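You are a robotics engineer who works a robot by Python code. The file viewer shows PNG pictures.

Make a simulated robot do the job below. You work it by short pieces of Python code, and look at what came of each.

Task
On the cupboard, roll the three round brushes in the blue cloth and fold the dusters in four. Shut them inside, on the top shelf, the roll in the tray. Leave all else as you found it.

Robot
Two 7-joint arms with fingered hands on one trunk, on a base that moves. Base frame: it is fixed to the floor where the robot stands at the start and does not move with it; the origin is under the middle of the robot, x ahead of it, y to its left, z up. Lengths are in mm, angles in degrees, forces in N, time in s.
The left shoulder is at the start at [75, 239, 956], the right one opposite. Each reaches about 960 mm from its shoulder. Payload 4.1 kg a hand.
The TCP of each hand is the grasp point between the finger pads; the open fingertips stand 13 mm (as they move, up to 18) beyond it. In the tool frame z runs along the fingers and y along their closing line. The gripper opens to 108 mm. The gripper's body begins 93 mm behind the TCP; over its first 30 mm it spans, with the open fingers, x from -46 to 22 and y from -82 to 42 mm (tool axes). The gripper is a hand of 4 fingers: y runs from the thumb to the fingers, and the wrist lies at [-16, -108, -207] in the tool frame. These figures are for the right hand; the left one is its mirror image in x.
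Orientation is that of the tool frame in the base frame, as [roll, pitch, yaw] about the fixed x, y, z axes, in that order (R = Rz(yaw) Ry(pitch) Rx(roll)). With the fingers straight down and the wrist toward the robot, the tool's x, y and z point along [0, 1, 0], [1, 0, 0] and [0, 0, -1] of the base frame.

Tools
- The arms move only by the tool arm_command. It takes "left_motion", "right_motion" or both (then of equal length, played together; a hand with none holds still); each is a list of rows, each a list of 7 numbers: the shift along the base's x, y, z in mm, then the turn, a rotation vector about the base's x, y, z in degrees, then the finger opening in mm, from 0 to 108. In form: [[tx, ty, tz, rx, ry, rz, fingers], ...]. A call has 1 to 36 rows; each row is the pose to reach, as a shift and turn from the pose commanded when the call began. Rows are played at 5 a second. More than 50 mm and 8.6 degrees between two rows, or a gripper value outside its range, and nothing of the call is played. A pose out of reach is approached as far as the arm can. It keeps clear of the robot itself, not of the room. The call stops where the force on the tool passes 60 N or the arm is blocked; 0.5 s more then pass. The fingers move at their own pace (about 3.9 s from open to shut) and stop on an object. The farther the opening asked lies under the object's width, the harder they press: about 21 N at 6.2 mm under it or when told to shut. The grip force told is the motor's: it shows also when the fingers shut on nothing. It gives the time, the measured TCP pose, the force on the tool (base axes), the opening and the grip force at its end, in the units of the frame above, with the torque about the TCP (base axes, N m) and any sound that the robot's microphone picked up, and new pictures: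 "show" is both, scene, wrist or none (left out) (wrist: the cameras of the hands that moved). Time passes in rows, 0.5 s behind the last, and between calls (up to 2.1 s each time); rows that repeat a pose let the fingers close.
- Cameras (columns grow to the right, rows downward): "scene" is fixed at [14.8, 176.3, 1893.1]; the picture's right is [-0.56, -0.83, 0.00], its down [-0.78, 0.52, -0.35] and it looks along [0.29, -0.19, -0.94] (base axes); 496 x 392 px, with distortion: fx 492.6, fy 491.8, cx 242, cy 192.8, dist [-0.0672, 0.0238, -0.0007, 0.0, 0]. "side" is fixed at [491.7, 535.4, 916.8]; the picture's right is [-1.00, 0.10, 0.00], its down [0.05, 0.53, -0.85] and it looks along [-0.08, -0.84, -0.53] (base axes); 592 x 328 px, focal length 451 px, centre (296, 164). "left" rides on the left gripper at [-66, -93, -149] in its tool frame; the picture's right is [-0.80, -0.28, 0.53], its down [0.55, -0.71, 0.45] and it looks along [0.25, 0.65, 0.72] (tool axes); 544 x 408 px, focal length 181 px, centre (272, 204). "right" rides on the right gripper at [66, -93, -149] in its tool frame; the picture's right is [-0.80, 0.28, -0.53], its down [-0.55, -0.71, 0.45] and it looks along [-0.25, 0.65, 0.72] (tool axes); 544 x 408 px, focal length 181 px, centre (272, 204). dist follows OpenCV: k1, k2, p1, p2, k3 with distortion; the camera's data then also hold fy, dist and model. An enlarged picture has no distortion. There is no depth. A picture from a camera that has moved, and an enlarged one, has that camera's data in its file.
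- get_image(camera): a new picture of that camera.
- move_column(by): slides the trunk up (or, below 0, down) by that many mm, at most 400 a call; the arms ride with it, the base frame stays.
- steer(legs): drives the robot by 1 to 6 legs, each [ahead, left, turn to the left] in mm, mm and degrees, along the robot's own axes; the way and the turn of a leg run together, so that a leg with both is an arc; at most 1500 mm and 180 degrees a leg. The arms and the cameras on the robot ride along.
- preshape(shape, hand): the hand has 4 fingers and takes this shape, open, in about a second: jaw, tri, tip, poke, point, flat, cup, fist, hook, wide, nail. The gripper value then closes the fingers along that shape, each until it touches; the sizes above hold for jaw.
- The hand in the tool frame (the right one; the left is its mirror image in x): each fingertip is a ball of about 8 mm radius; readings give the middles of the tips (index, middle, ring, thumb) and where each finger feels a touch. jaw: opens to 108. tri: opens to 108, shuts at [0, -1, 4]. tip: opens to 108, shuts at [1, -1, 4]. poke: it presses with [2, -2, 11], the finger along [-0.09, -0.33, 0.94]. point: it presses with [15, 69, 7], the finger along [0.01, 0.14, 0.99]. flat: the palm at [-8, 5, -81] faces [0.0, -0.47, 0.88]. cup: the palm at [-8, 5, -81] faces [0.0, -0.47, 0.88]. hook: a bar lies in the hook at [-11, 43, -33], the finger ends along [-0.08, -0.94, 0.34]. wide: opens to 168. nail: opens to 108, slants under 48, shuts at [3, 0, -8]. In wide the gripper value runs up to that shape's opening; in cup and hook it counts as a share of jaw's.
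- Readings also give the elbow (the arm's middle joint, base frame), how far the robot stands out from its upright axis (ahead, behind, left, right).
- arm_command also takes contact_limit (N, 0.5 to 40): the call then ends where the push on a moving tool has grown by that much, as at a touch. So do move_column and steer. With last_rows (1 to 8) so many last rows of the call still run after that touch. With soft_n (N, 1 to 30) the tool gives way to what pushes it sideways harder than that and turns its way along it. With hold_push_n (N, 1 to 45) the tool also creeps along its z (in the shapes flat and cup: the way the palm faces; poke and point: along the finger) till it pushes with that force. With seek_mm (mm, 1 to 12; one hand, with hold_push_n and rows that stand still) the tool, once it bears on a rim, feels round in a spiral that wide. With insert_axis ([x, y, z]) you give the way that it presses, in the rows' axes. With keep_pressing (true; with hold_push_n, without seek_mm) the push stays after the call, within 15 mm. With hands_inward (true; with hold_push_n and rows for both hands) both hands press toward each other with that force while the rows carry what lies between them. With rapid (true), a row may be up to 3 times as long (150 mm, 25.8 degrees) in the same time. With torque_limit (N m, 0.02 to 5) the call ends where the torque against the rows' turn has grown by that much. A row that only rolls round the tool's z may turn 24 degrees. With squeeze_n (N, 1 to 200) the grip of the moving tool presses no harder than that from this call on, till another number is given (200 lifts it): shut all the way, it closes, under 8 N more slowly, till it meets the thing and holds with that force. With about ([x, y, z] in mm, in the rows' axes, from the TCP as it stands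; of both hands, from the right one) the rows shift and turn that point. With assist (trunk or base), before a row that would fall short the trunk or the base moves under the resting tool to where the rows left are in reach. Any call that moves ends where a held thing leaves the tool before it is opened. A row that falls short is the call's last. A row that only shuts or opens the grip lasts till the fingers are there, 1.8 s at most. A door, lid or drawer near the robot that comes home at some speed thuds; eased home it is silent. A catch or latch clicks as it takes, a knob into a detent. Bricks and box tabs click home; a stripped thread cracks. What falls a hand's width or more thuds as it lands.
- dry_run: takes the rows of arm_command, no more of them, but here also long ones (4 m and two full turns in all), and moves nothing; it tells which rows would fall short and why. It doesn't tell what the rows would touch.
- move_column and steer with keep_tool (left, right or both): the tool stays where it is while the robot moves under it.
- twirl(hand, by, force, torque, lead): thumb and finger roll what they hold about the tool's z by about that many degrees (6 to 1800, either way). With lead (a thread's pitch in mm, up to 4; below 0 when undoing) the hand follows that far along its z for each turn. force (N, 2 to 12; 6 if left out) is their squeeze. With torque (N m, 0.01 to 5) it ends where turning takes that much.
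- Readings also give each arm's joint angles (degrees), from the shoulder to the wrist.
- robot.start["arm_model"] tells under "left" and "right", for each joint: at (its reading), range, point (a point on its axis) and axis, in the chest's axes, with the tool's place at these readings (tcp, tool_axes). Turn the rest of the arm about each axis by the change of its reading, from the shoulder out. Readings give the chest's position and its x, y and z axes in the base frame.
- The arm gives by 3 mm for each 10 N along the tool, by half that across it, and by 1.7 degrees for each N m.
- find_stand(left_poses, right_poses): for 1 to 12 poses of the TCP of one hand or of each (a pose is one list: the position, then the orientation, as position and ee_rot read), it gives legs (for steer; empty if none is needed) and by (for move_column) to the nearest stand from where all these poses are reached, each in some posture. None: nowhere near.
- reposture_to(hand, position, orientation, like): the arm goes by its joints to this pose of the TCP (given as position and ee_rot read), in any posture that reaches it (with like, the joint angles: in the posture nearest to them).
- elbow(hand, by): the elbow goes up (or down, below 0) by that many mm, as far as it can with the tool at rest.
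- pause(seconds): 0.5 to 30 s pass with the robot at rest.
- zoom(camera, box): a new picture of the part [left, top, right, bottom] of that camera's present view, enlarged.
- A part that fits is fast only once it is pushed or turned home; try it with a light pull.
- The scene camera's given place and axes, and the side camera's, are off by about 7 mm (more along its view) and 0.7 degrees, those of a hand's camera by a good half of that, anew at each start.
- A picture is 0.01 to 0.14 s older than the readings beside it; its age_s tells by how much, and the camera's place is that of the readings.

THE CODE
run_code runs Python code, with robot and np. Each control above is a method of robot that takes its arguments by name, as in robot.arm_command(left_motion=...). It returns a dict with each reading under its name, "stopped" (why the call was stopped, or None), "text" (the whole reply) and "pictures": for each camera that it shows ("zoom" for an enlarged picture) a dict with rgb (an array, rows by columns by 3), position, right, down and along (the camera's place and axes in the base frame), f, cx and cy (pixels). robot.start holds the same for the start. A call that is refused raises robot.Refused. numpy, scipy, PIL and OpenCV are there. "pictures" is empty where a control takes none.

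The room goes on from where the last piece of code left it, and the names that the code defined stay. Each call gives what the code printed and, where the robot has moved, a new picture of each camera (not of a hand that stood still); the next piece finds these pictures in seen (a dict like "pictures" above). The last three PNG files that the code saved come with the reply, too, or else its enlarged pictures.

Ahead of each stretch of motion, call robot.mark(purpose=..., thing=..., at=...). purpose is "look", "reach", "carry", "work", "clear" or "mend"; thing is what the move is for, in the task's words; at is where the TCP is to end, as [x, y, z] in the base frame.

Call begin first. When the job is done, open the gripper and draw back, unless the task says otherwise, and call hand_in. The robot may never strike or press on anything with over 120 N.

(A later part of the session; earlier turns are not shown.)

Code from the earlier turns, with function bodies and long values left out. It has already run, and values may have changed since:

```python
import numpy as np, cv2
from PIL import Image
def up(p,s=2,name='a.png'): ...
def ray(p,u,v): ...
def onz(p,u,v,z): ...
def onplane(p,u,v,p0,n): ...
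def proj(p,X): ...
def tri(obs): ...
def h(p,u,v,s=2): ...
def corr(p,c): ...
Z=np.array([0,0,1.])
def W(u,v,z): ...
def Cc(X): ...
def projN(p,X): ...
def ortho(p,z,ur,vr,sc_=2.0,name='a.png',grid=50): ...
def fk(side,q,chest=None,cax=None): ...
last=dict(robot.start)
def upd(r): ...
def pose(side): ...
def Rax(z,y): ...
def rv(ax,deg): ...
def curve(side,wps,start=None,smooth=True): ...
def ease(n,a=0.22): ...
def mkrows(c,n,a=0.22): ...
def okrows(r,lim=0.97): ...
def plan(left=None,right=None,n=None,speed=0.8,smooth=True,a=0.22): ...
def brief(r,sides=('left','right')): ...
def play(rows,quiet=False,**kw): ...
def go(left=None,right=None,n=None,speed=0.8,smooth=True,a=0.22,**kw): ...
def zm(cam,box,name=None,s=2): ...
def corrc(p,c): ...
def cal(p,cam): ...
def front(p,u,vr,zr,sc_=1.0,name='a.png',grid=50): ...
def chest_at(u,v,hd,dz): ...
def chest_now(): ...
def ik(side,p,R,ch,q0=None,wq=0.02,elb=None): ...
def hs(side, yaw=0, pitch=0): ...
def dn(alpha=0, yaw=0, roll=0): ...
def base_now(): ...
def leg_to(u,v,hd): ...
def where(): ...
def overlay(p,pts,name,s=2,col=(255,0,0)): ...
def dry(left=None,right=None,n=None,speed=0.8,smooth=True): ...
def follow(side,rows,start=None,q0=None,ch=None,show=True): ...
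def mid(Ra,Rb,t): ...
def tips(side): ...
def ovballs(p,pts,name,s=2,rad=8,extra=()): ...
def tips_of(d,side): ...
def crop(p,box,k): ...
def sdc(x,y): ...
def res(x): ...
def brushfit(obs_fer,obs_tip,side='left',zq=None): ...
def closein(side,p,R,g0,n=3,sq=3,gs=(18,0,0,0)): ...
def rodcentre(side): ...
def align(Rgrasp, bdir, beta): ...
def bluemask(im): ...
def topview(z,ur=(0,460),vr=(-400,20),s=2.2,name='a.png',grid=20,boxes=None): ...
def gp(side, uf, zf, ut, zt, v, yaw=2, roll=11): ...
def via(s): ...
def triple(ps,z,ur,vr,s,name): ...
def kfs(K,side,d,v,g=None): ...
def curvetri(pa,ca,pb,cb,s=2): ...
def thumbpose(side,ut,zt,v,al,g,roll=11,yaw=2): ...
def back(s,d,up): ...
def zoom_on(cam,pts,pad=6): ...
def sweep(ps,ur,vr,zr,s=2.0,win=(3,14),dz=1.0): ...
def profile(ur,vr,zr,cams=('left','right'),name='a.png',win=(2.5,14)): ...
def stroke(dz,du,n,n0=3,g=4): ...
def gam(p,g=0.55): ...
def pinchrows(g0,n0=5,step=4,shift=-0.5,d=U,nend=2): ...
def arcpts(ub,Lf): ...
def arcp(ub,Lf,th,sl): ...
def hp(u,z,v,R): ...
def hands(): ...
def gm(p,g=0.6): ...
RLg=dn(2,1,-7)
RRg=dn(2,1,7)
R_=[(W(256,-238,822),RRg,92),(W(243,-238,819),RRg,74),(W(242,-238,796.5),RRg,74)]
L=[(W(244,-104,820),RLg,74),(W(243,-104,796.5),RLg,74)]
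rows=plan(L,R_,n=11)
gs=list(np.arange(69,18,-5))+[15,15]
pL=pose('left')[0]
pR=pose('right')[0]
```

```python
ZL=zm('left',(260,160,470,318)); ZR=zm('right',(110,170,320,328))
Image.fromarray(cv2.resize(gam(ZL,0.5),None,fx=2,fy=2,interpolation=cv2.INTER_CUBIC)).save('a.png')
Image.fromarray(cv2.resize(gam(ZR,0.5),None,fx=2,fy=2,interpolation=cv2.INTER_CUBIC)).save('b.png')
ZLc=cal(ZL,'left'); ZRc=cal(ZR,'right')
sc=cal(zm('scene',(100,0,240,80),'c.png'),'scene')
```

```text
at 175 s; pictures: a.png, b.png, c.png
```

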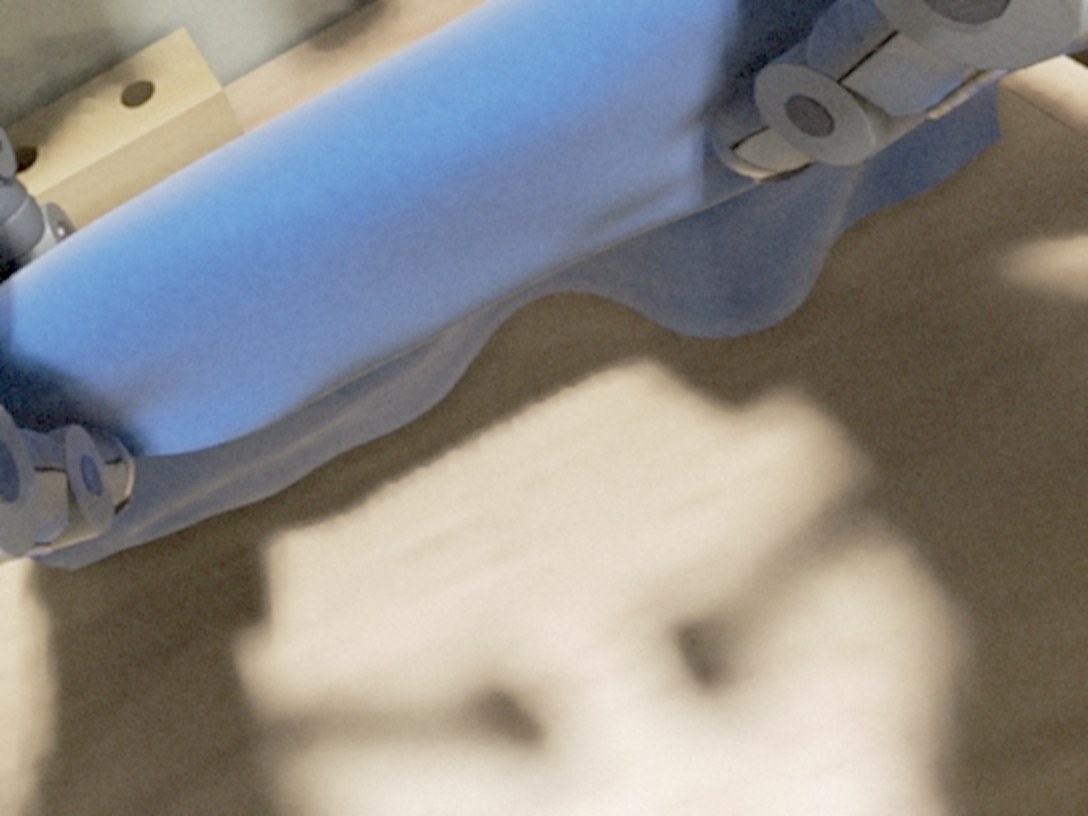

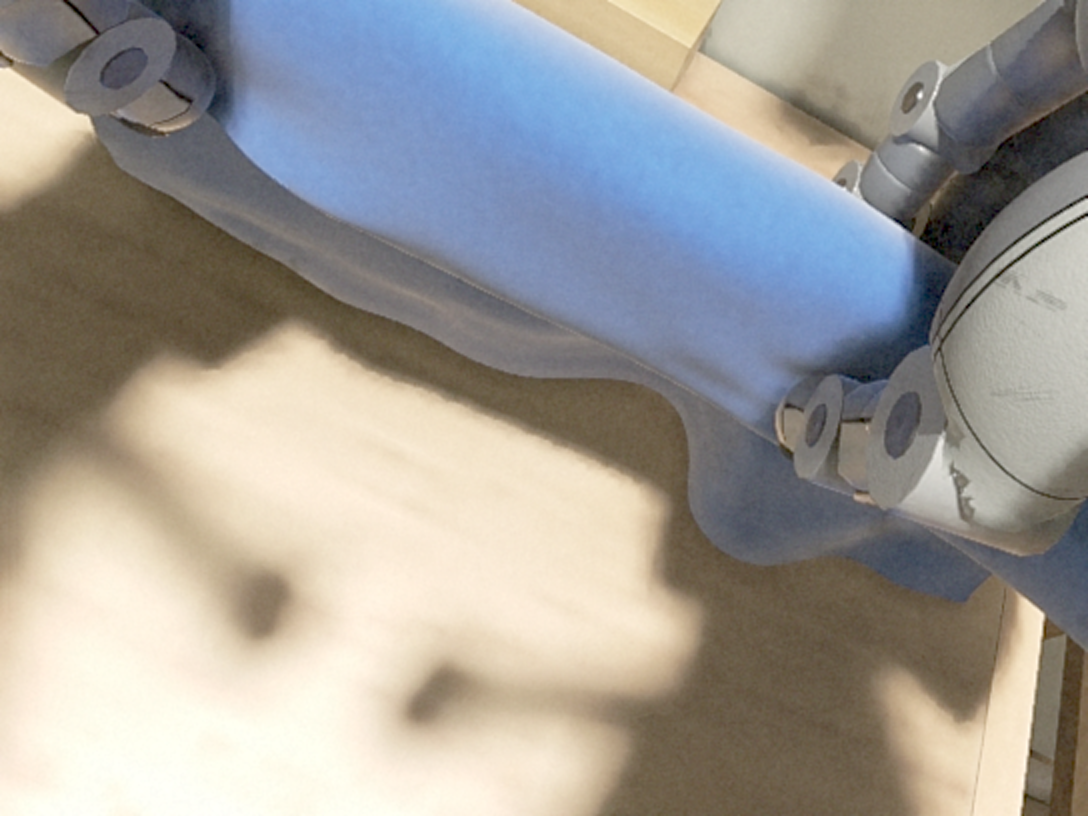

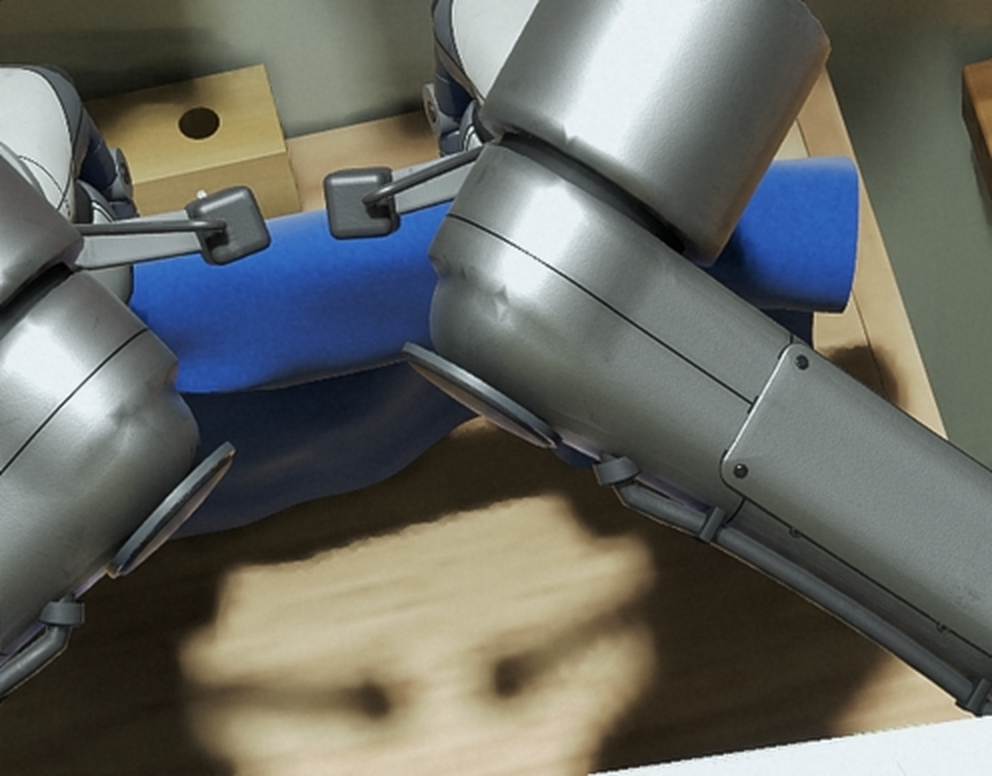

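```python
cb=[(95,130),(125,170),(200,215),(290,270),(350,305),(430,338),(480,362),(530,377),(600,378),(650,387),(680,412),(688,470),(695,520),(730,555),(780,565),(835,558),(880,573),(920,595),(966,601)]
curvetri(ZLc,[(72,569),(170,530),(270,497),(350,448),(420,412),(470,365),(510,315),(560,292),(610,300),(670,330),(730,338),(790,313),(825,255),(860,220),(930,192),(999,138)],ZRc,cb)
print(Cc(tri([h(ZLc,999,138),h(ZRc,966,601)])[0]))
print(last['left_fingertips'],last['right_fingertips'])
ps=profile((200,300),(-215,-130),(900,990),name='c.png')
```

```text
[267.3 -49.9 803.3] 0.0
   [ 203.4 -119.9  942.9] 0.0
   [  88.3 -170.  1207.5] 0.0
   [ 171.7 -153.5 1014.1] 0.0
   [ 166.3 -158.9 1026.8] 0.0
   [ 268.8 -192.1  809.5] 0.0
   [ 377.8 -249.9  608.2] 0.0
   [ 241.9 -207.7  881.1] 0.0
   [ 200.2 -193.   956.5] 0.0
   [ 160.6 -171.4 1036.2] 0.1
   [ 260.8 -268.9  764.2] 0.0
   [ 218.8 -242.1  874.8] 0.0
   [ 154.6 -172.6 1050.8] 0.0
   [ 153.8 -172.6 1054.1] 0.0
   [ 152.9 -173.7 1055.9] 0.0
   [ 163.6 -191.6 1032.8] 0.0
[ 271.2 -352.5  790.6]
[[-9.1, 17.8, 4.2], [8.7, 19.1, 5.3], [26.5, -5.1, -70.6], [-0.6, -15.9, 2.3]] [[9.2, 18.5, 4.2], [-10.3, 18.1, 4.1], [-27.5, -5.0, -70.7], [-0.5, -12.9, 2.0]]
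at 175 s; pictures: c.png
```

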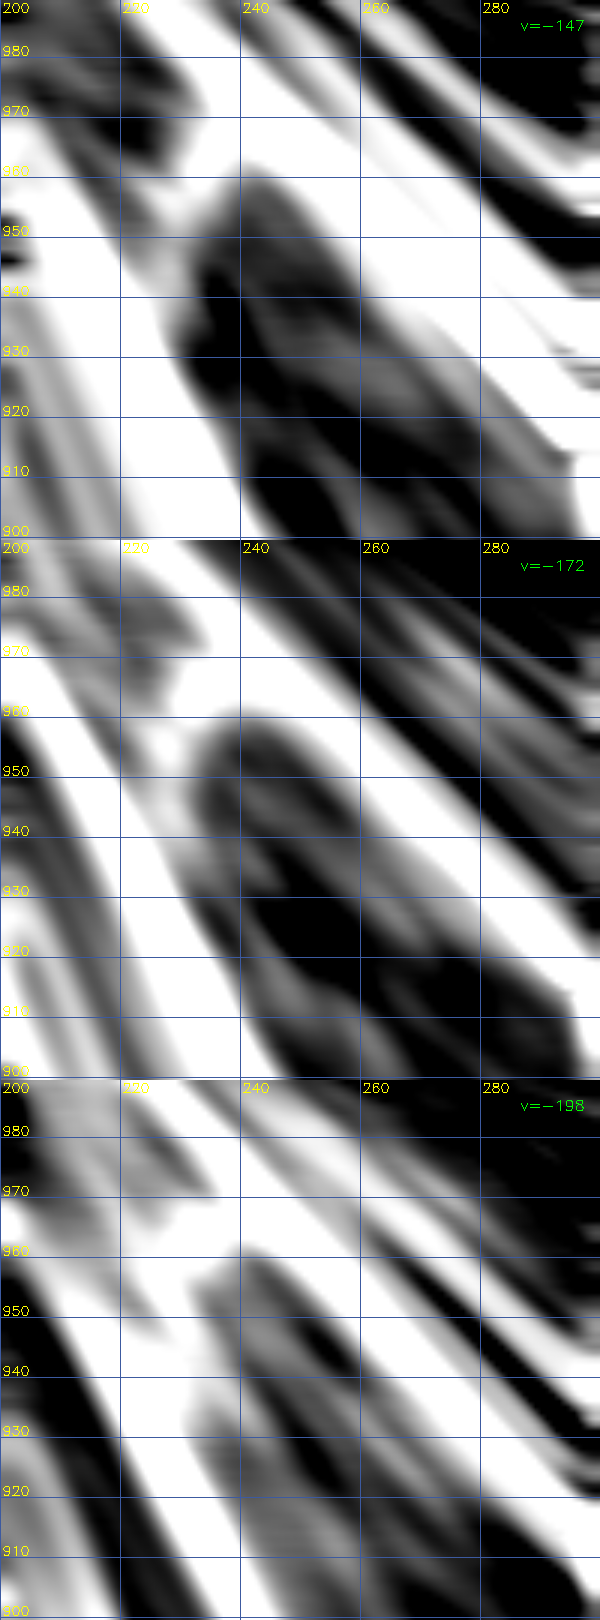

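```python
path=[(205,936,2),(180,928,3),(190,915,5),(222,903,9),(262,882,16),(300,846,24),(326,815,29),(337,803.5,30)]
L=[(W(u+0.7,-104,z),dn(a,1,-7),15) for u,z,a in path]; R_=[(W(u-0.7,-238.5,z),dn(a,1,7),15) for u,z,a in path]
rows=plan(L,R_,n=20); follow('right',rows['right']); follow('left',rows['left']); dry(L,R_,n=20)
```

```text
[ 37.  13. -34. 107.  10. -94.  50.] 0.0 0.0 [ -87. -473.  946.] [ 120. -282. 1134.]
   [ 34.  13. -36. 114.   8. -98.  51.] 0.0 0.0 [-106. -477.  931.] [  82. -281. 1134.]
   [ 30.  14. -39. 114.   2. -92.  53.] 0.0 0.0 [-127. -486.  917.] [  69. -280. 1101.]
   [ 30.  15. -40. 106.  -3. -80.  54.] 0.0 0.0 [-126. -488.  918.] [  92. -279. 1068.]
   [ 29.  14. -41.  96. -11. -67.  58.] 0.0 0.0 [-132. -486.  914.] [ 109. -277. 1022.]
   [ 28.  12. -42.  85. -22. -53.  66.] 0.0 0.0 [-140. -475.  908.] [ 123. -275.  966.]
   [ 28.  10. -41.  75. -30. -44.  72.] 0.0 0.0 [-138. -462.  907.] [ 137. -273.  929.]
   [ 29.  10. -40.  74. -31. -43.  73.] 0.0 0.0 [-137. -460.  907.] [ 140. -273.  926.]
   [ 40.  28. -42. 112.  20. -90.  63.] 0.0 0.0 [-71. 175. 987.] [ 120.  -65. 1134.]
   [ 37.  28. -43. 119.  17. -94.  65.] 0.0 0.0 [-87. 182. 974.] [  82.  -65. 1135.]
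   [ 34.  29. -46. 118.  10. -89.  66.] 0.0 0.0 [-106.  187.  960.] [  69.  -67. 1101.]
   [ 34.  28. -48. 109.   3. -79.  67.] 0.0 0.0 [-106.  182.  957.] [  92.  -69. 1069.]
   [ 33.  26. -49. 100.  -7. -67.  70.] 0.0 0.0 [-112.  172.  947.] [ 109.  -72. 1022.]
   [ 31.  23. -50.  88. -19. -55.  77.] 0.0 0.0 [-120.  155.  935.] [124. -75. 966.]
   [ 31.  20. -49.  79. -27. -47.  83.] 0.0 0.0 [-120.  138.  929.] [138. -76. 930.]
   [ 31.  20. -49.  77. -28. -47.  84.] 0.0 0.0 [-120.  136.  929.] [140. -76. 926.]
20 rows: every row is in reach
at 175 s; pictures: scene, side
```

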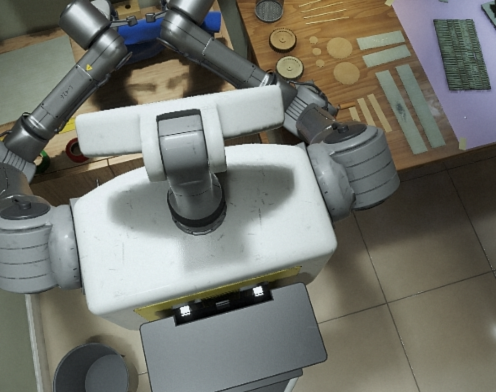

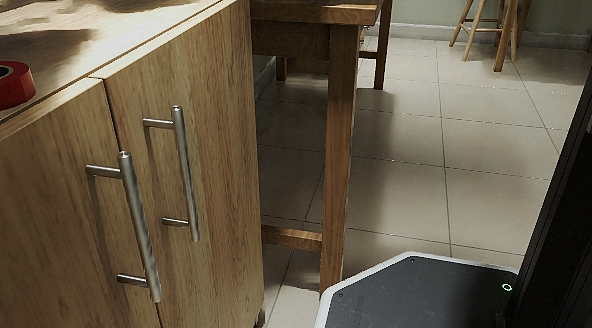

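```python
robot.mark(purpose='work',thing='roll of brushes, next half turn',at=W(336,-238.5,803.5).tolist())
r=play(rows)
a=zm('left',(150,100,544,400),'a.png'); b=zm('right',(0,100,394,400),'b.png')
topview(785,(140,420),(-400,0),2.2,'c.png')
```

```text
t 179.6 stopped None
left C [ 337.1 -104.1  804.5] rot [150.2, 7.0, 71.1] F [0.4, 3.9, 3.7] w 19.5 gf 9.6 q [31.5, 20.2, -49.5, 77.6, -27.3, -46.8, 83.9] elb [-122.5  136.1  931. ]
right C [ 336.1 -238.6  804.4] rot [150.0, -7.2, 71.4] F [0.8, -0.4, 2.8] w 19.5 gf 10.1 q [30.0, 12.5, -44.0, 74.5, -29.9, -44.0, 76.8] elb [-132.6 -473.7  915. ]
  | left joints allow a turn about the tool's z of: [290.0, -20.0]
  | right joints allow a turn about the tool's z of: [20.0, -290.0]
  | stops so far: 1
at 180 s; pictures: scene, right, left, side, a.png, b.png, c.png
```

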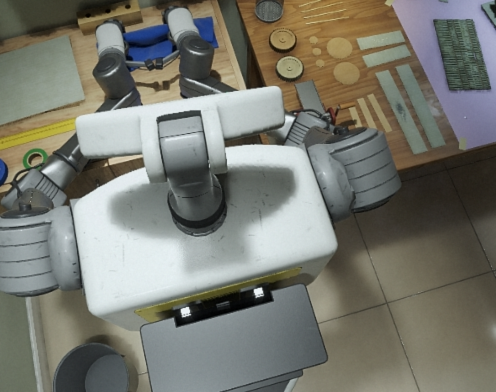

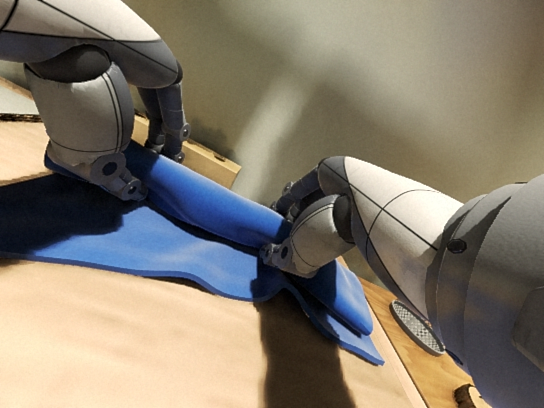

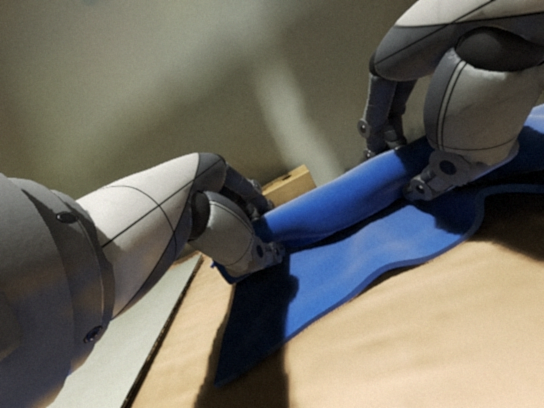

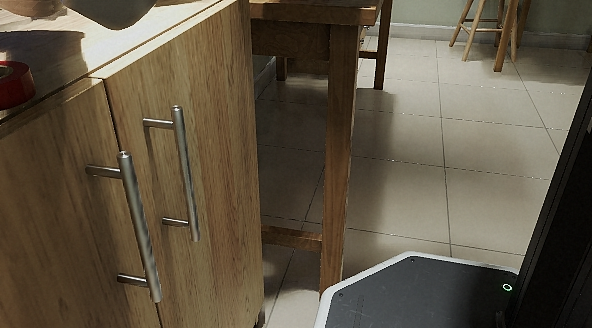

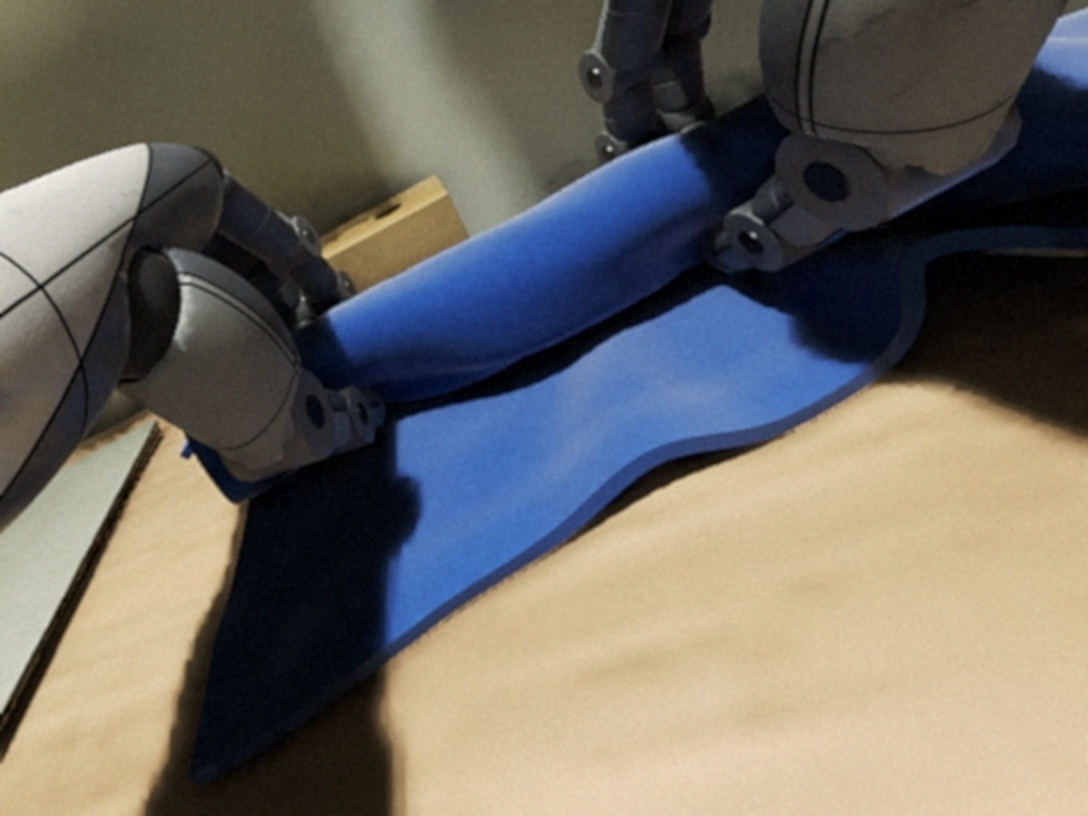

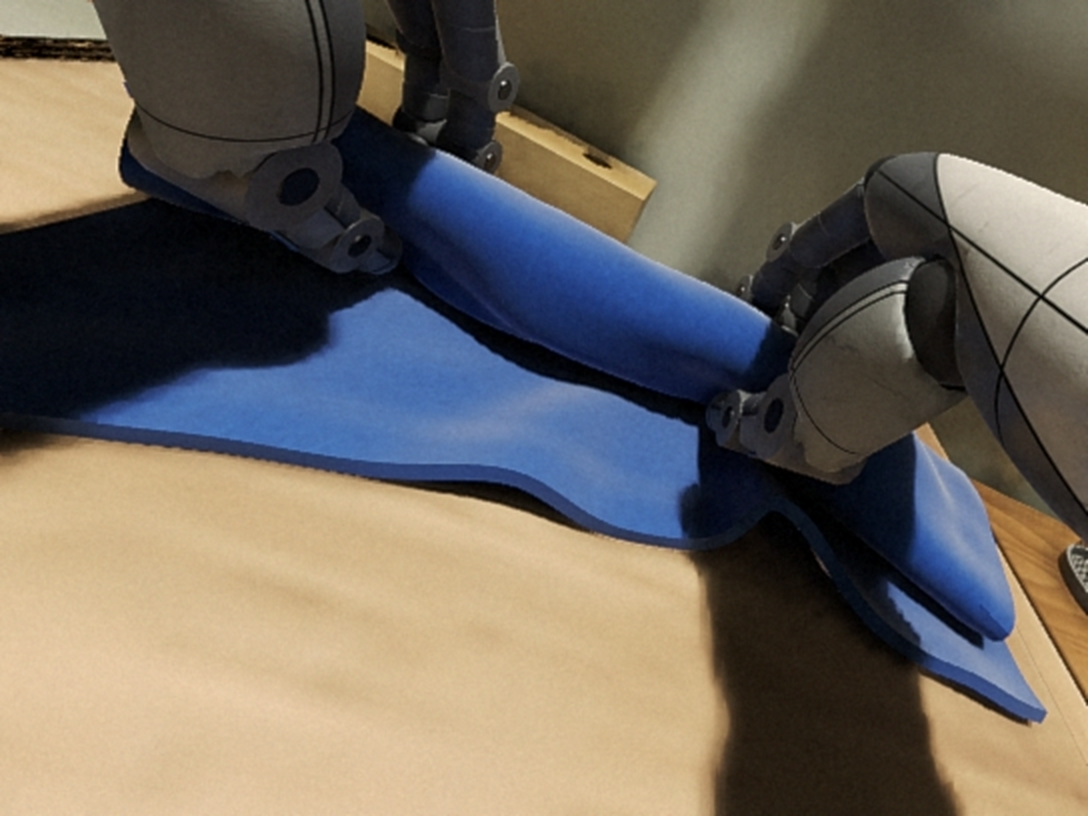

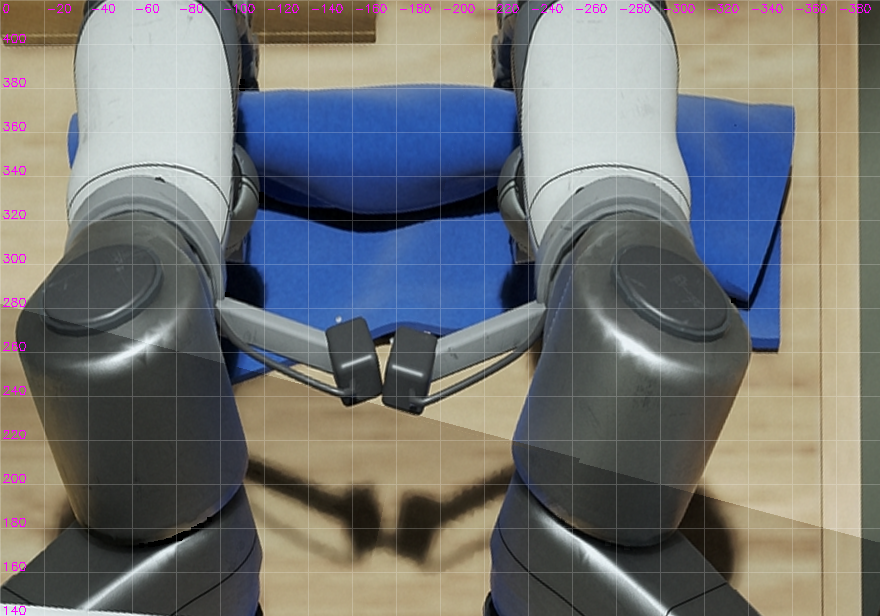

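```python
print([Cc(t).round(1) for t in tips('right')],[Cc(t).round(1) for t in tips('left')])
pl,pr=hands()
triple([gm(pl),gm(pr)],785,(200,400),(-400,-10),2.2,'b.png')
print(Cc(pl['position']),Cc(pr['position']))
sc=cal(zm('scene',(95,10,225,90),'c.png'),'scene')
ps=profile((250,370),(-215,-130),(775,845),name='a.png')
```

```text
[array([ 353.5, -228.6,  811.6]), array([ 354.6, -247.5,  810. ]), array([ 297.2, -274.1,  859.2]), array([ 325.2, -237.6,  794.9])] [array([ 354.8, -112.1,  810.8]), array([356.2, -94.5, 808.3]), array([297.1, -71.3, 859.6]), array([ 326.5, -106. ,  794.6])]
[ 177.2 -164.6  894.3] [ 173.3 -186.   895.5]
at 180 s; pictures: b.png, c.png, a.png
```

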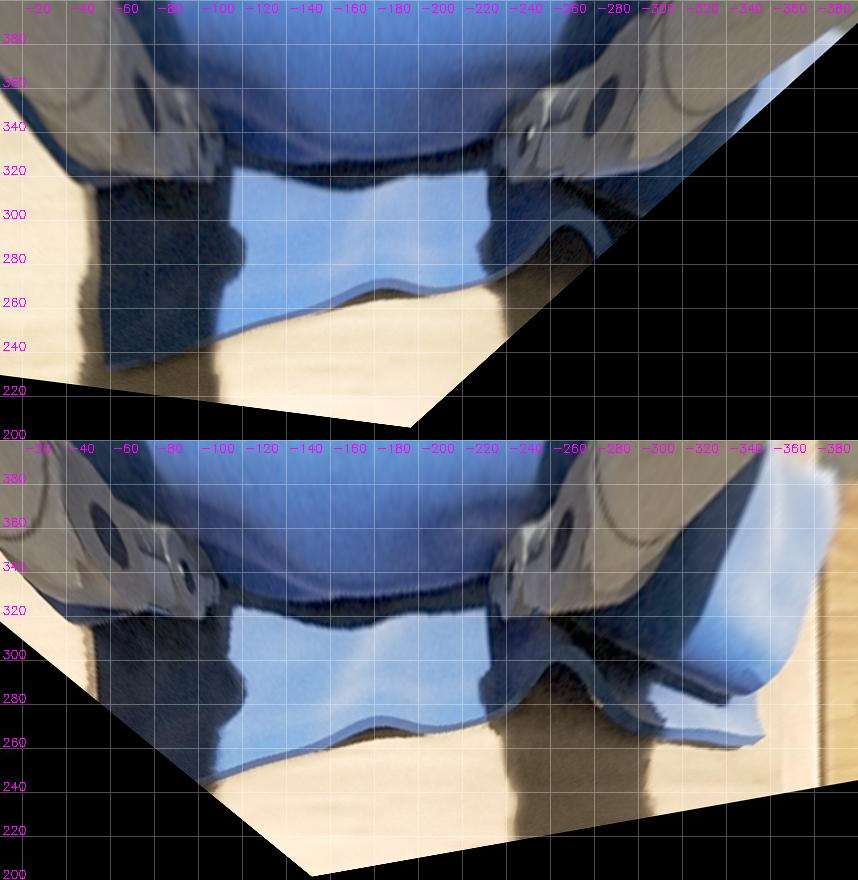

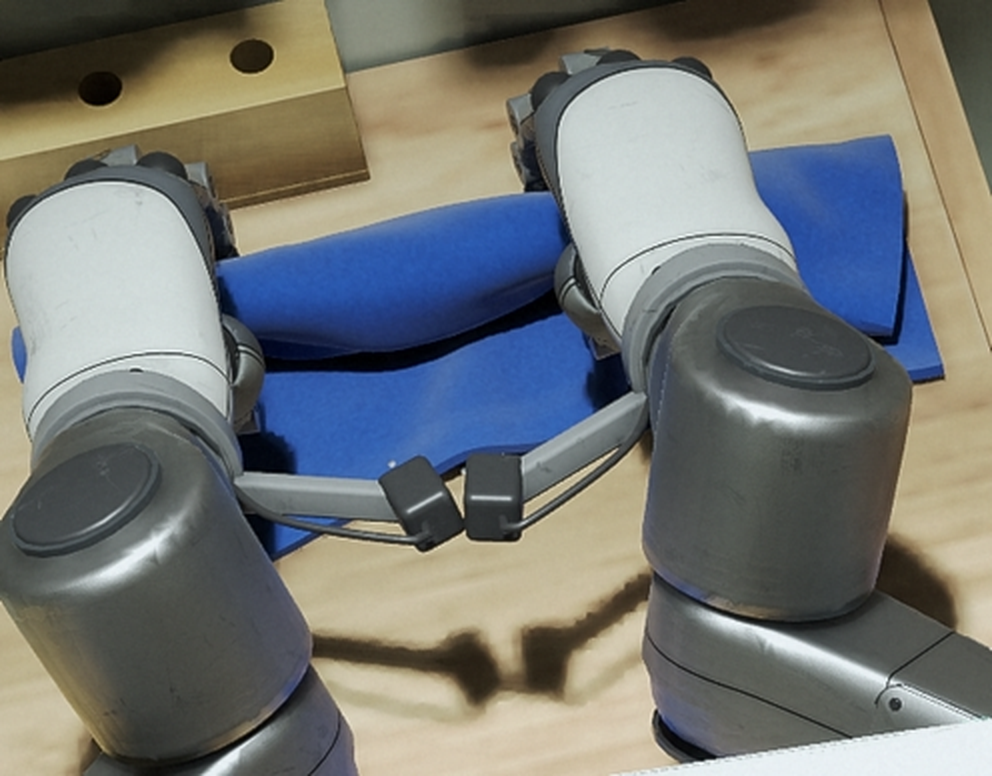

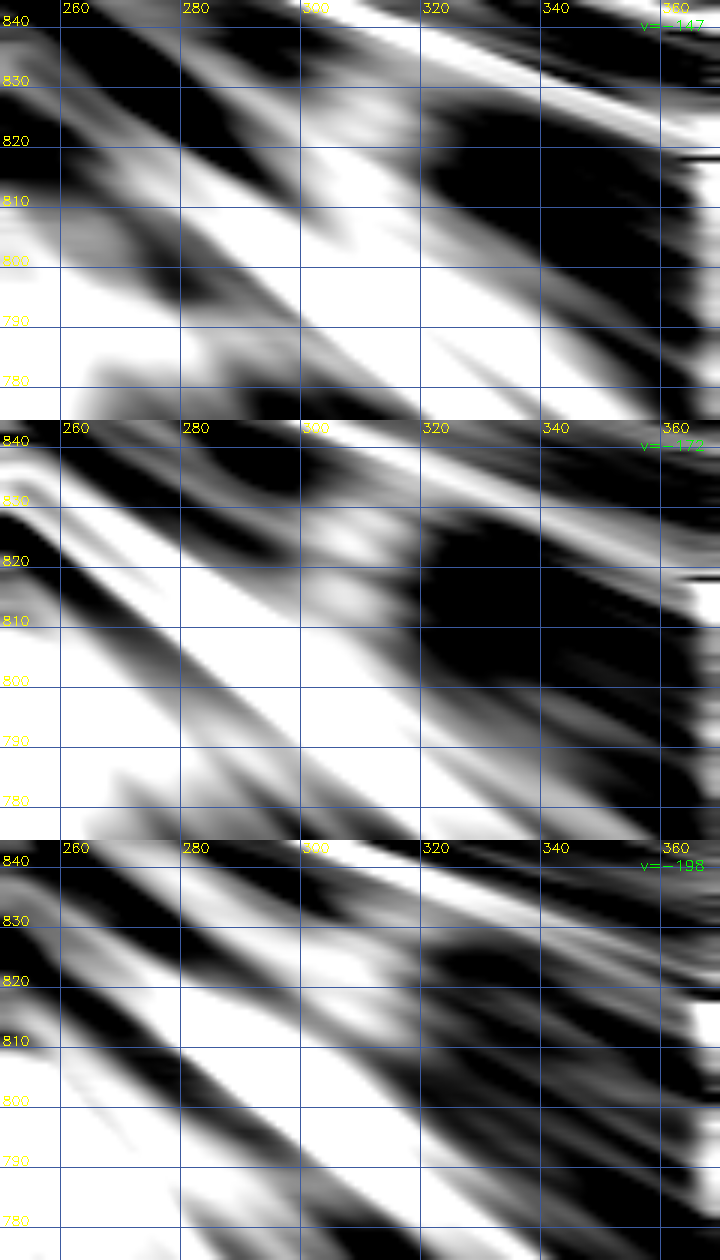

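```python
robot.mark(purpose='work',thing='roll of brushes, roll it on',at=W(330,-246,845).tolist())
def rows_from(side,poses):
    p0,R0_=pose(side); return np.array([np.r_[p-p0,np.degrees((R*R0_.inv()).as_rotvec()),g] for p,R,g in poses])
key=np.array([[354,810,326,795],[354,810,319,796],[354,810.5,313,796.5],[353.5,811,307,797],[353,811.5,301,797.5],[352,812.5,294,798],[350,814,286,799],[348,818,280,802],[346,826,278,813],[346,836,280,829],[350,842,289,840],[354,843,299,842],[357,843,308,843]])[1:]
rows={}
for s,v0,dv in (('left',-104,3),('right',-238.6,-7)):
    ps_=[]
    for i,k in enumerate(key):
        p,R,g=gp(s,*k,v0+dv*min(1,(i+1)/9),yaw=1,roll=7); ps_.append((p,R,max(g,22)))
    rows[s]=rows_from(s,ps_)
print(rows['right'].round(1),okrows(rows['right']),okrows(rows['left']))
```

```text
[[ -1.2  -0.9   1.6   2.4   7.8   0.7  22. ]
 [ -4.1  -0.6   2.2   3.4  10.5   1.1  27.3]
 [ -7.3  -0.3   2.7   4.   12.5   1.3  32.6]
 [-10.5   0.    3.3   4.6  14.1   1.5  37.9]
 [-14.5   0.6   4.    4.9  15.1   1.7  43.8]
 [-19.4   1.6   5.3   5.2  15.9   1.8  49.7]
 [-23.5   2.2   8.8   5.2  15.8   1.8  53.9]
 [-25.5   2.1  18.3   5.9  18.1   2.1  53.2]
 [-24.5   1.   31.4   7.5  22.6   2.7  50.4]
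 [-18.2  -1.3  39.9   8.8  26.5   3.2  45. ]
 [-11.6  -3.7  41.4   9.1  27.3   3.3  39. ]
 [ -5.9  -5.8  41.9   9.4  28.3   3.4  33. ]] True True
at 180 s; pictures: none, as the robot has not moved
```

```python
for s in rows: rows[s]=np.vstack([np.r_[rows[s][0,:6]*0.4,19],rows[s]])
r=play(rows)
a=zm('left',(150,100,544,400),'a.png'); b=zm('right',(0,100,394,400),'b.png')
ps=profile((220,390),(-215,-130),(775,845),name='c.png')
```

```text
t 183.0 stopped None
left C [ 333.1 -100.5  845.3] rot [179.8, 6.6, 71.5] F [0.4, 0.5, 0.7] w 33.0 gf 0.0 q [46.0, 24.9, -48.3, 83.9, 22.6, -69.8, 59.7] elb [ -46.2  145.7 1007. ]
right C [ 333.1 -245.9  845.5] rot [179.9, -6.9, 70.6] F [1.4, -0.2, 0.9] w 35.3 gf 0.0 q [44.6, 16.4, -41.4, 80.2, 17.7, -71.8, 52.6] elb [ -52.7 -479.9  985. ]
  | left joints allow a turn about the tool's z of: [100.0, -30.0]
  | right joints allow a turn about the tool's z of: [20.0, -90.0]
  | stops so far: 1
at 183 s; pictures: scene, right, left, side, a.png, b.png, c.png
```

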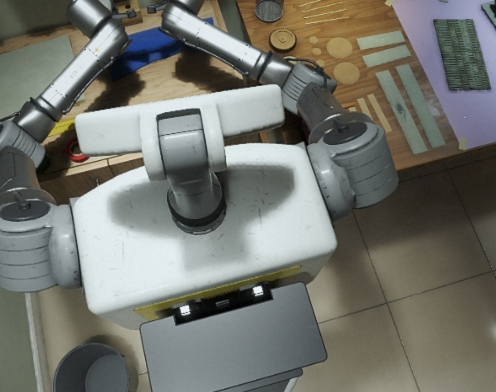

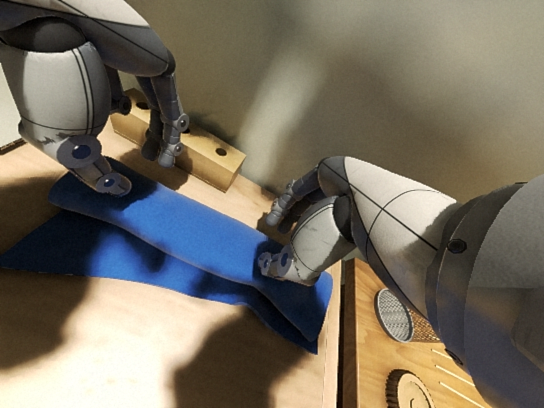

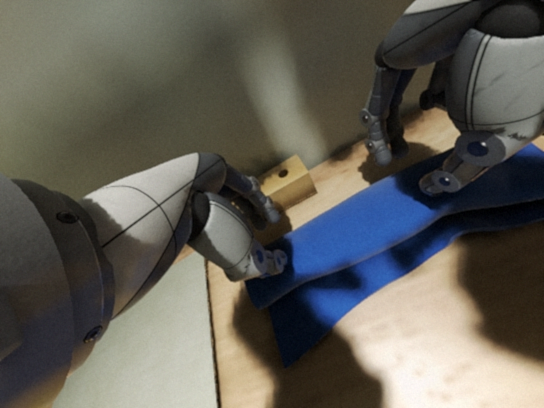

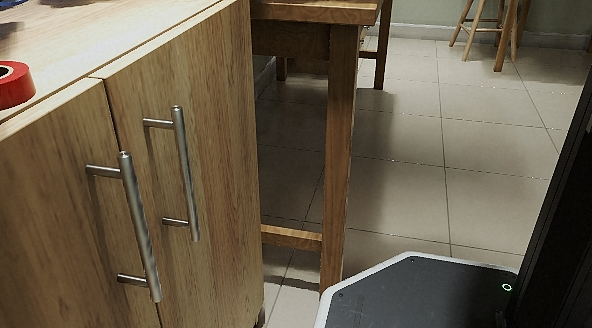

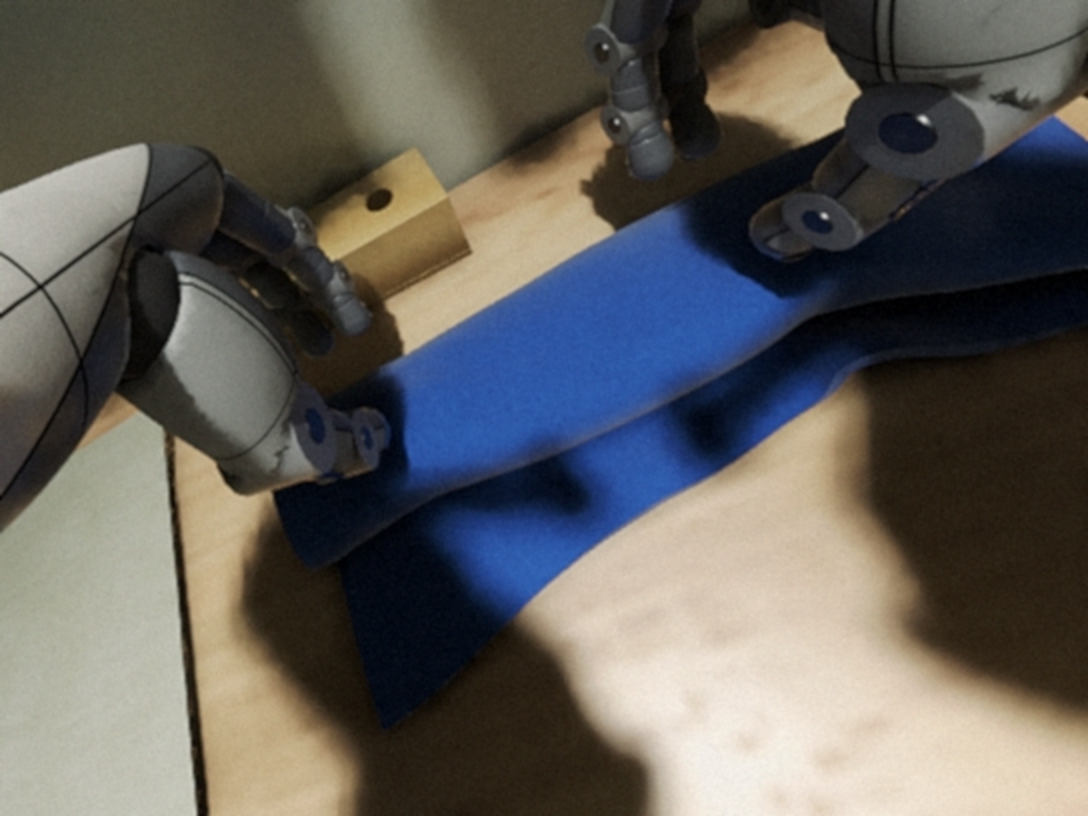

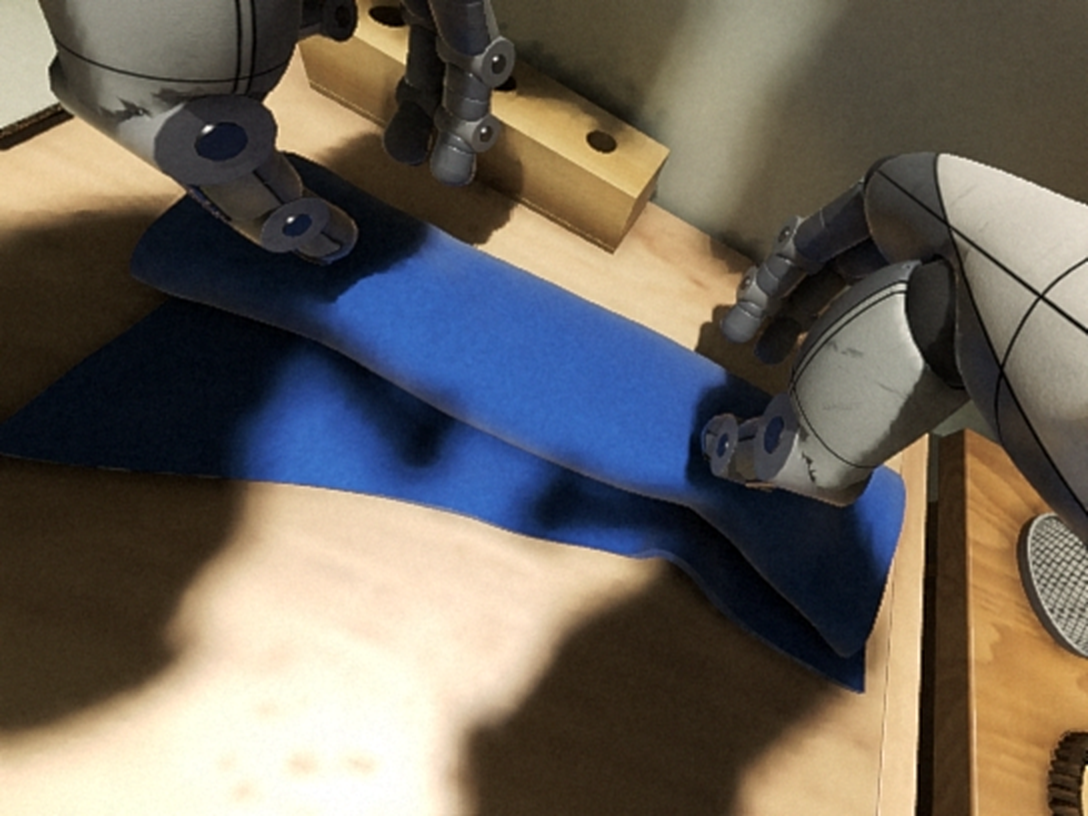

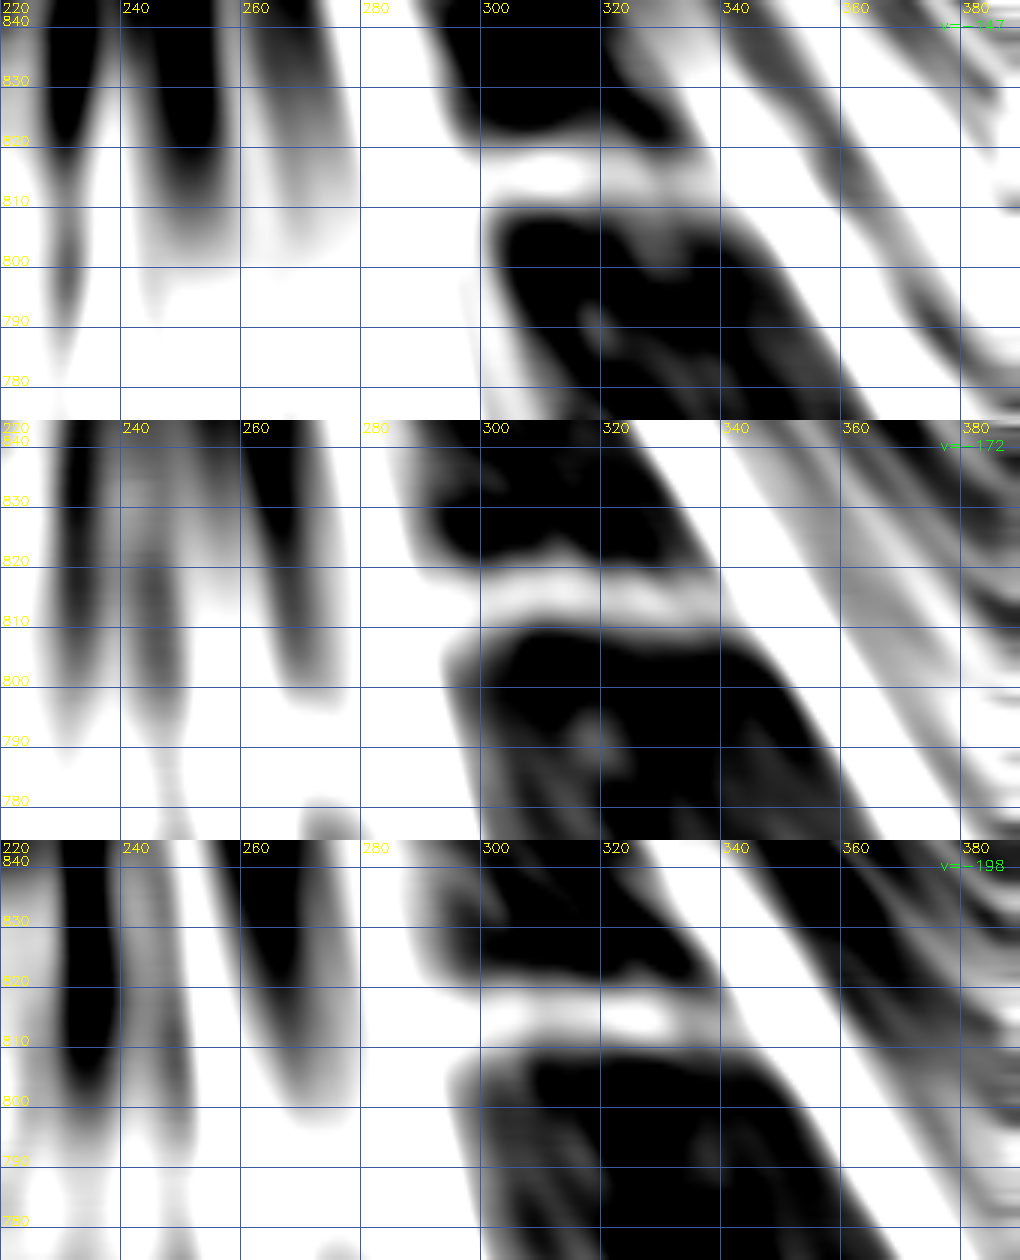

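```python
pl,pr=hands()
triple([gm(pl),gm(pr)],785,(200,400),(-400,-10),2.2,'a.png')
triple([gm(pl),gm(pr)],803,(200,400),(-400,-10),2.2,'b.png')
topview(800,(180,420),(-400,0),2.2,'c.png')
```

```text
at 183 s; pictures: a.png, b.png, c.png
```

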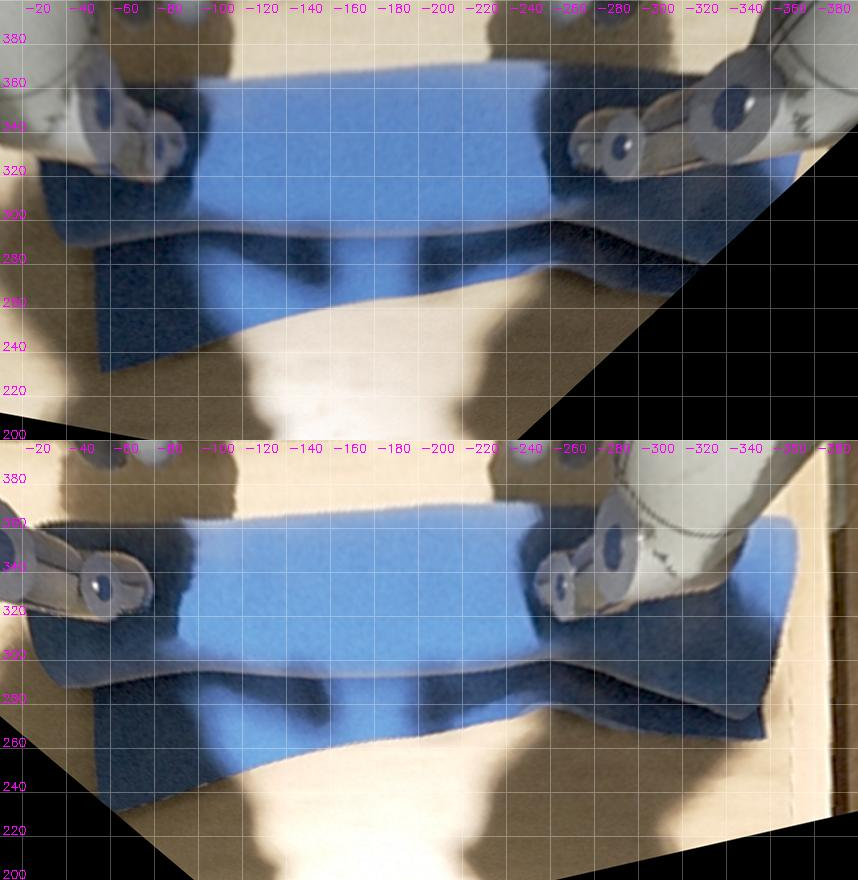

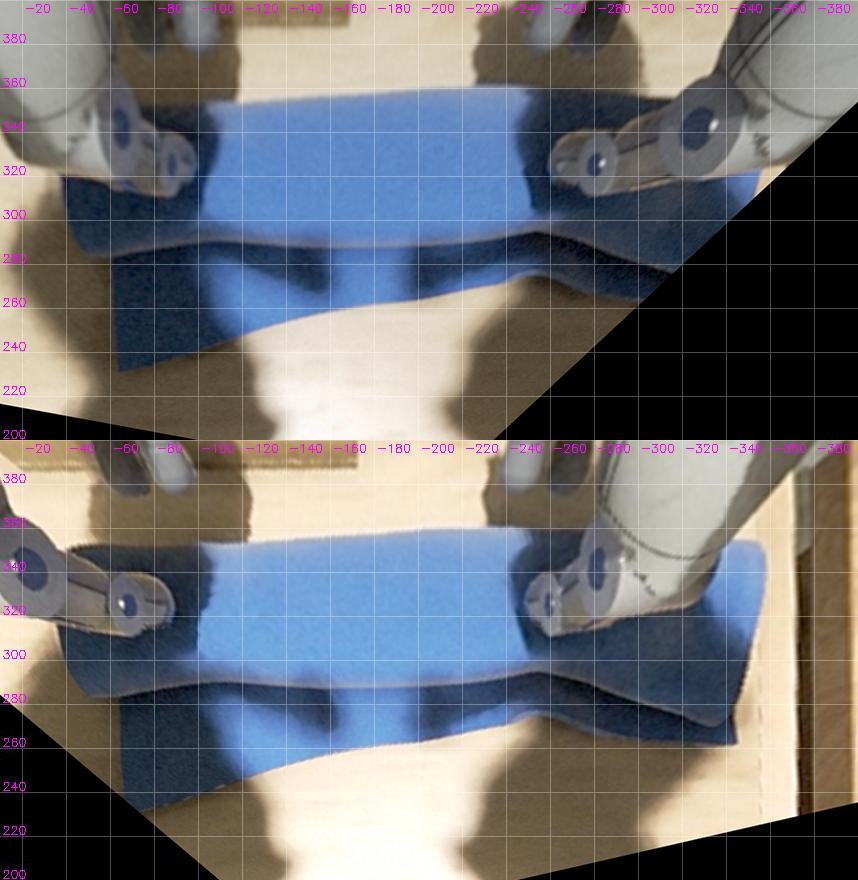

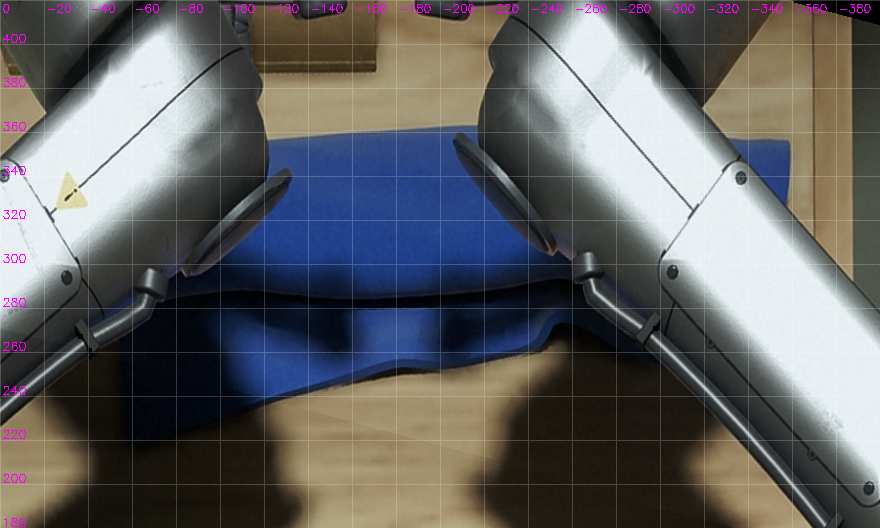

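```python
robot.mark(purpose='work',thing='roll of brushes, roll it on',at=W(226,-246,820).tolist())
RLg=dn(4,1,-8); RRg=dn(4,1,8)
r=go([(W(350,-105,836),RLg,18),(W(354,-106,825),RLg,16)],[(W(353,-246,836),RRg,18),(W(358,-246,825),RRg,16)],n=5)
print([Cc(t).round(1) for t in tips('right')],[Cc(t).round(1) for t in tips('left')])
r=play({'left':stroke(-5,-132,22,3,16),'right':stroke(-5,-128,22,3,16)},hold_push_n=4)
a=zm('left',(150,100,544,400),'a.png'); b=zm('right',(0,100,394,400),'b.png')
topview(800,(140,420),(-400,0),2.2,'c.png')
```

```text
t 184.5 stopped None
left C [ 354.4 -106.2  824.7] rot [176.2, 8.0, 71.0] F [0.7, 0.3, 0.6] w 18.8 gf 2.0 q [45.4, 22.8, -48.7, 77.9, 18.7, -61.9, 60.2] elb [-48.1 133.3 998. ]
right C [ 357.6 -245.8  824.8] rot [176.3, -7.8, 71.1] F [1.5, -2.5, 3.0] w 20.5 gf 4.6 q [44.6, 15.1, -42.0, 73.6, 14.8, -63.1, 52.7] elb [ -52.6 -471.4  983. ]
  | left joints allow a turn about the tool's z of: [90.0, -30.0]
  | right joints allow a turn about the tool's z of: [30.0, -80.0]
  | stops so far: 1
[array([ 373.9, -236.6,  822.7]), array([ 373.8, -253.9,  821.1]), array([ 346.7, -280.8,  879.4]), array([ 342.5, -245.7,  821.6])] [array([ 366.5, -115.5,  823.8]), array([367.8, -96.1, 822.6]), array([341.7, -71.4, 883.2]), array([ 346. , -107.3,  824.7])]
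t 190.0 stopped None
left C [ 221.8 -106.2  818.9] rot [176.0, 8.1, 70.9] F [-0.6, 0.2, 4.4] w 15.8 gf 0.1 q [30.5, 26.9, -48.9, 104.5, 8.1, -74.7, 65.8] elb [-128.7  179.6  942. ]
right C [ 230.3 -245.8  817.3] rot [176.1, -7.8, 71.1] F [0.7, -3.2, 2.4] w 15.8 gf 0.1 q [29.2, 17.7, -43.4, 99.7, 4.9, -75.7, 56.9] elb [-134.8 -508.6  920. ]
  | left joints allow a turn about the tool's z of: [240.0, -30.0]
  | right joints allow a turn about the tool's z of: [20.0, -230.0]
  | stops so far: 1
at 190 s; pictures: scene, right, left, side, a.png, b.png, c.png
```

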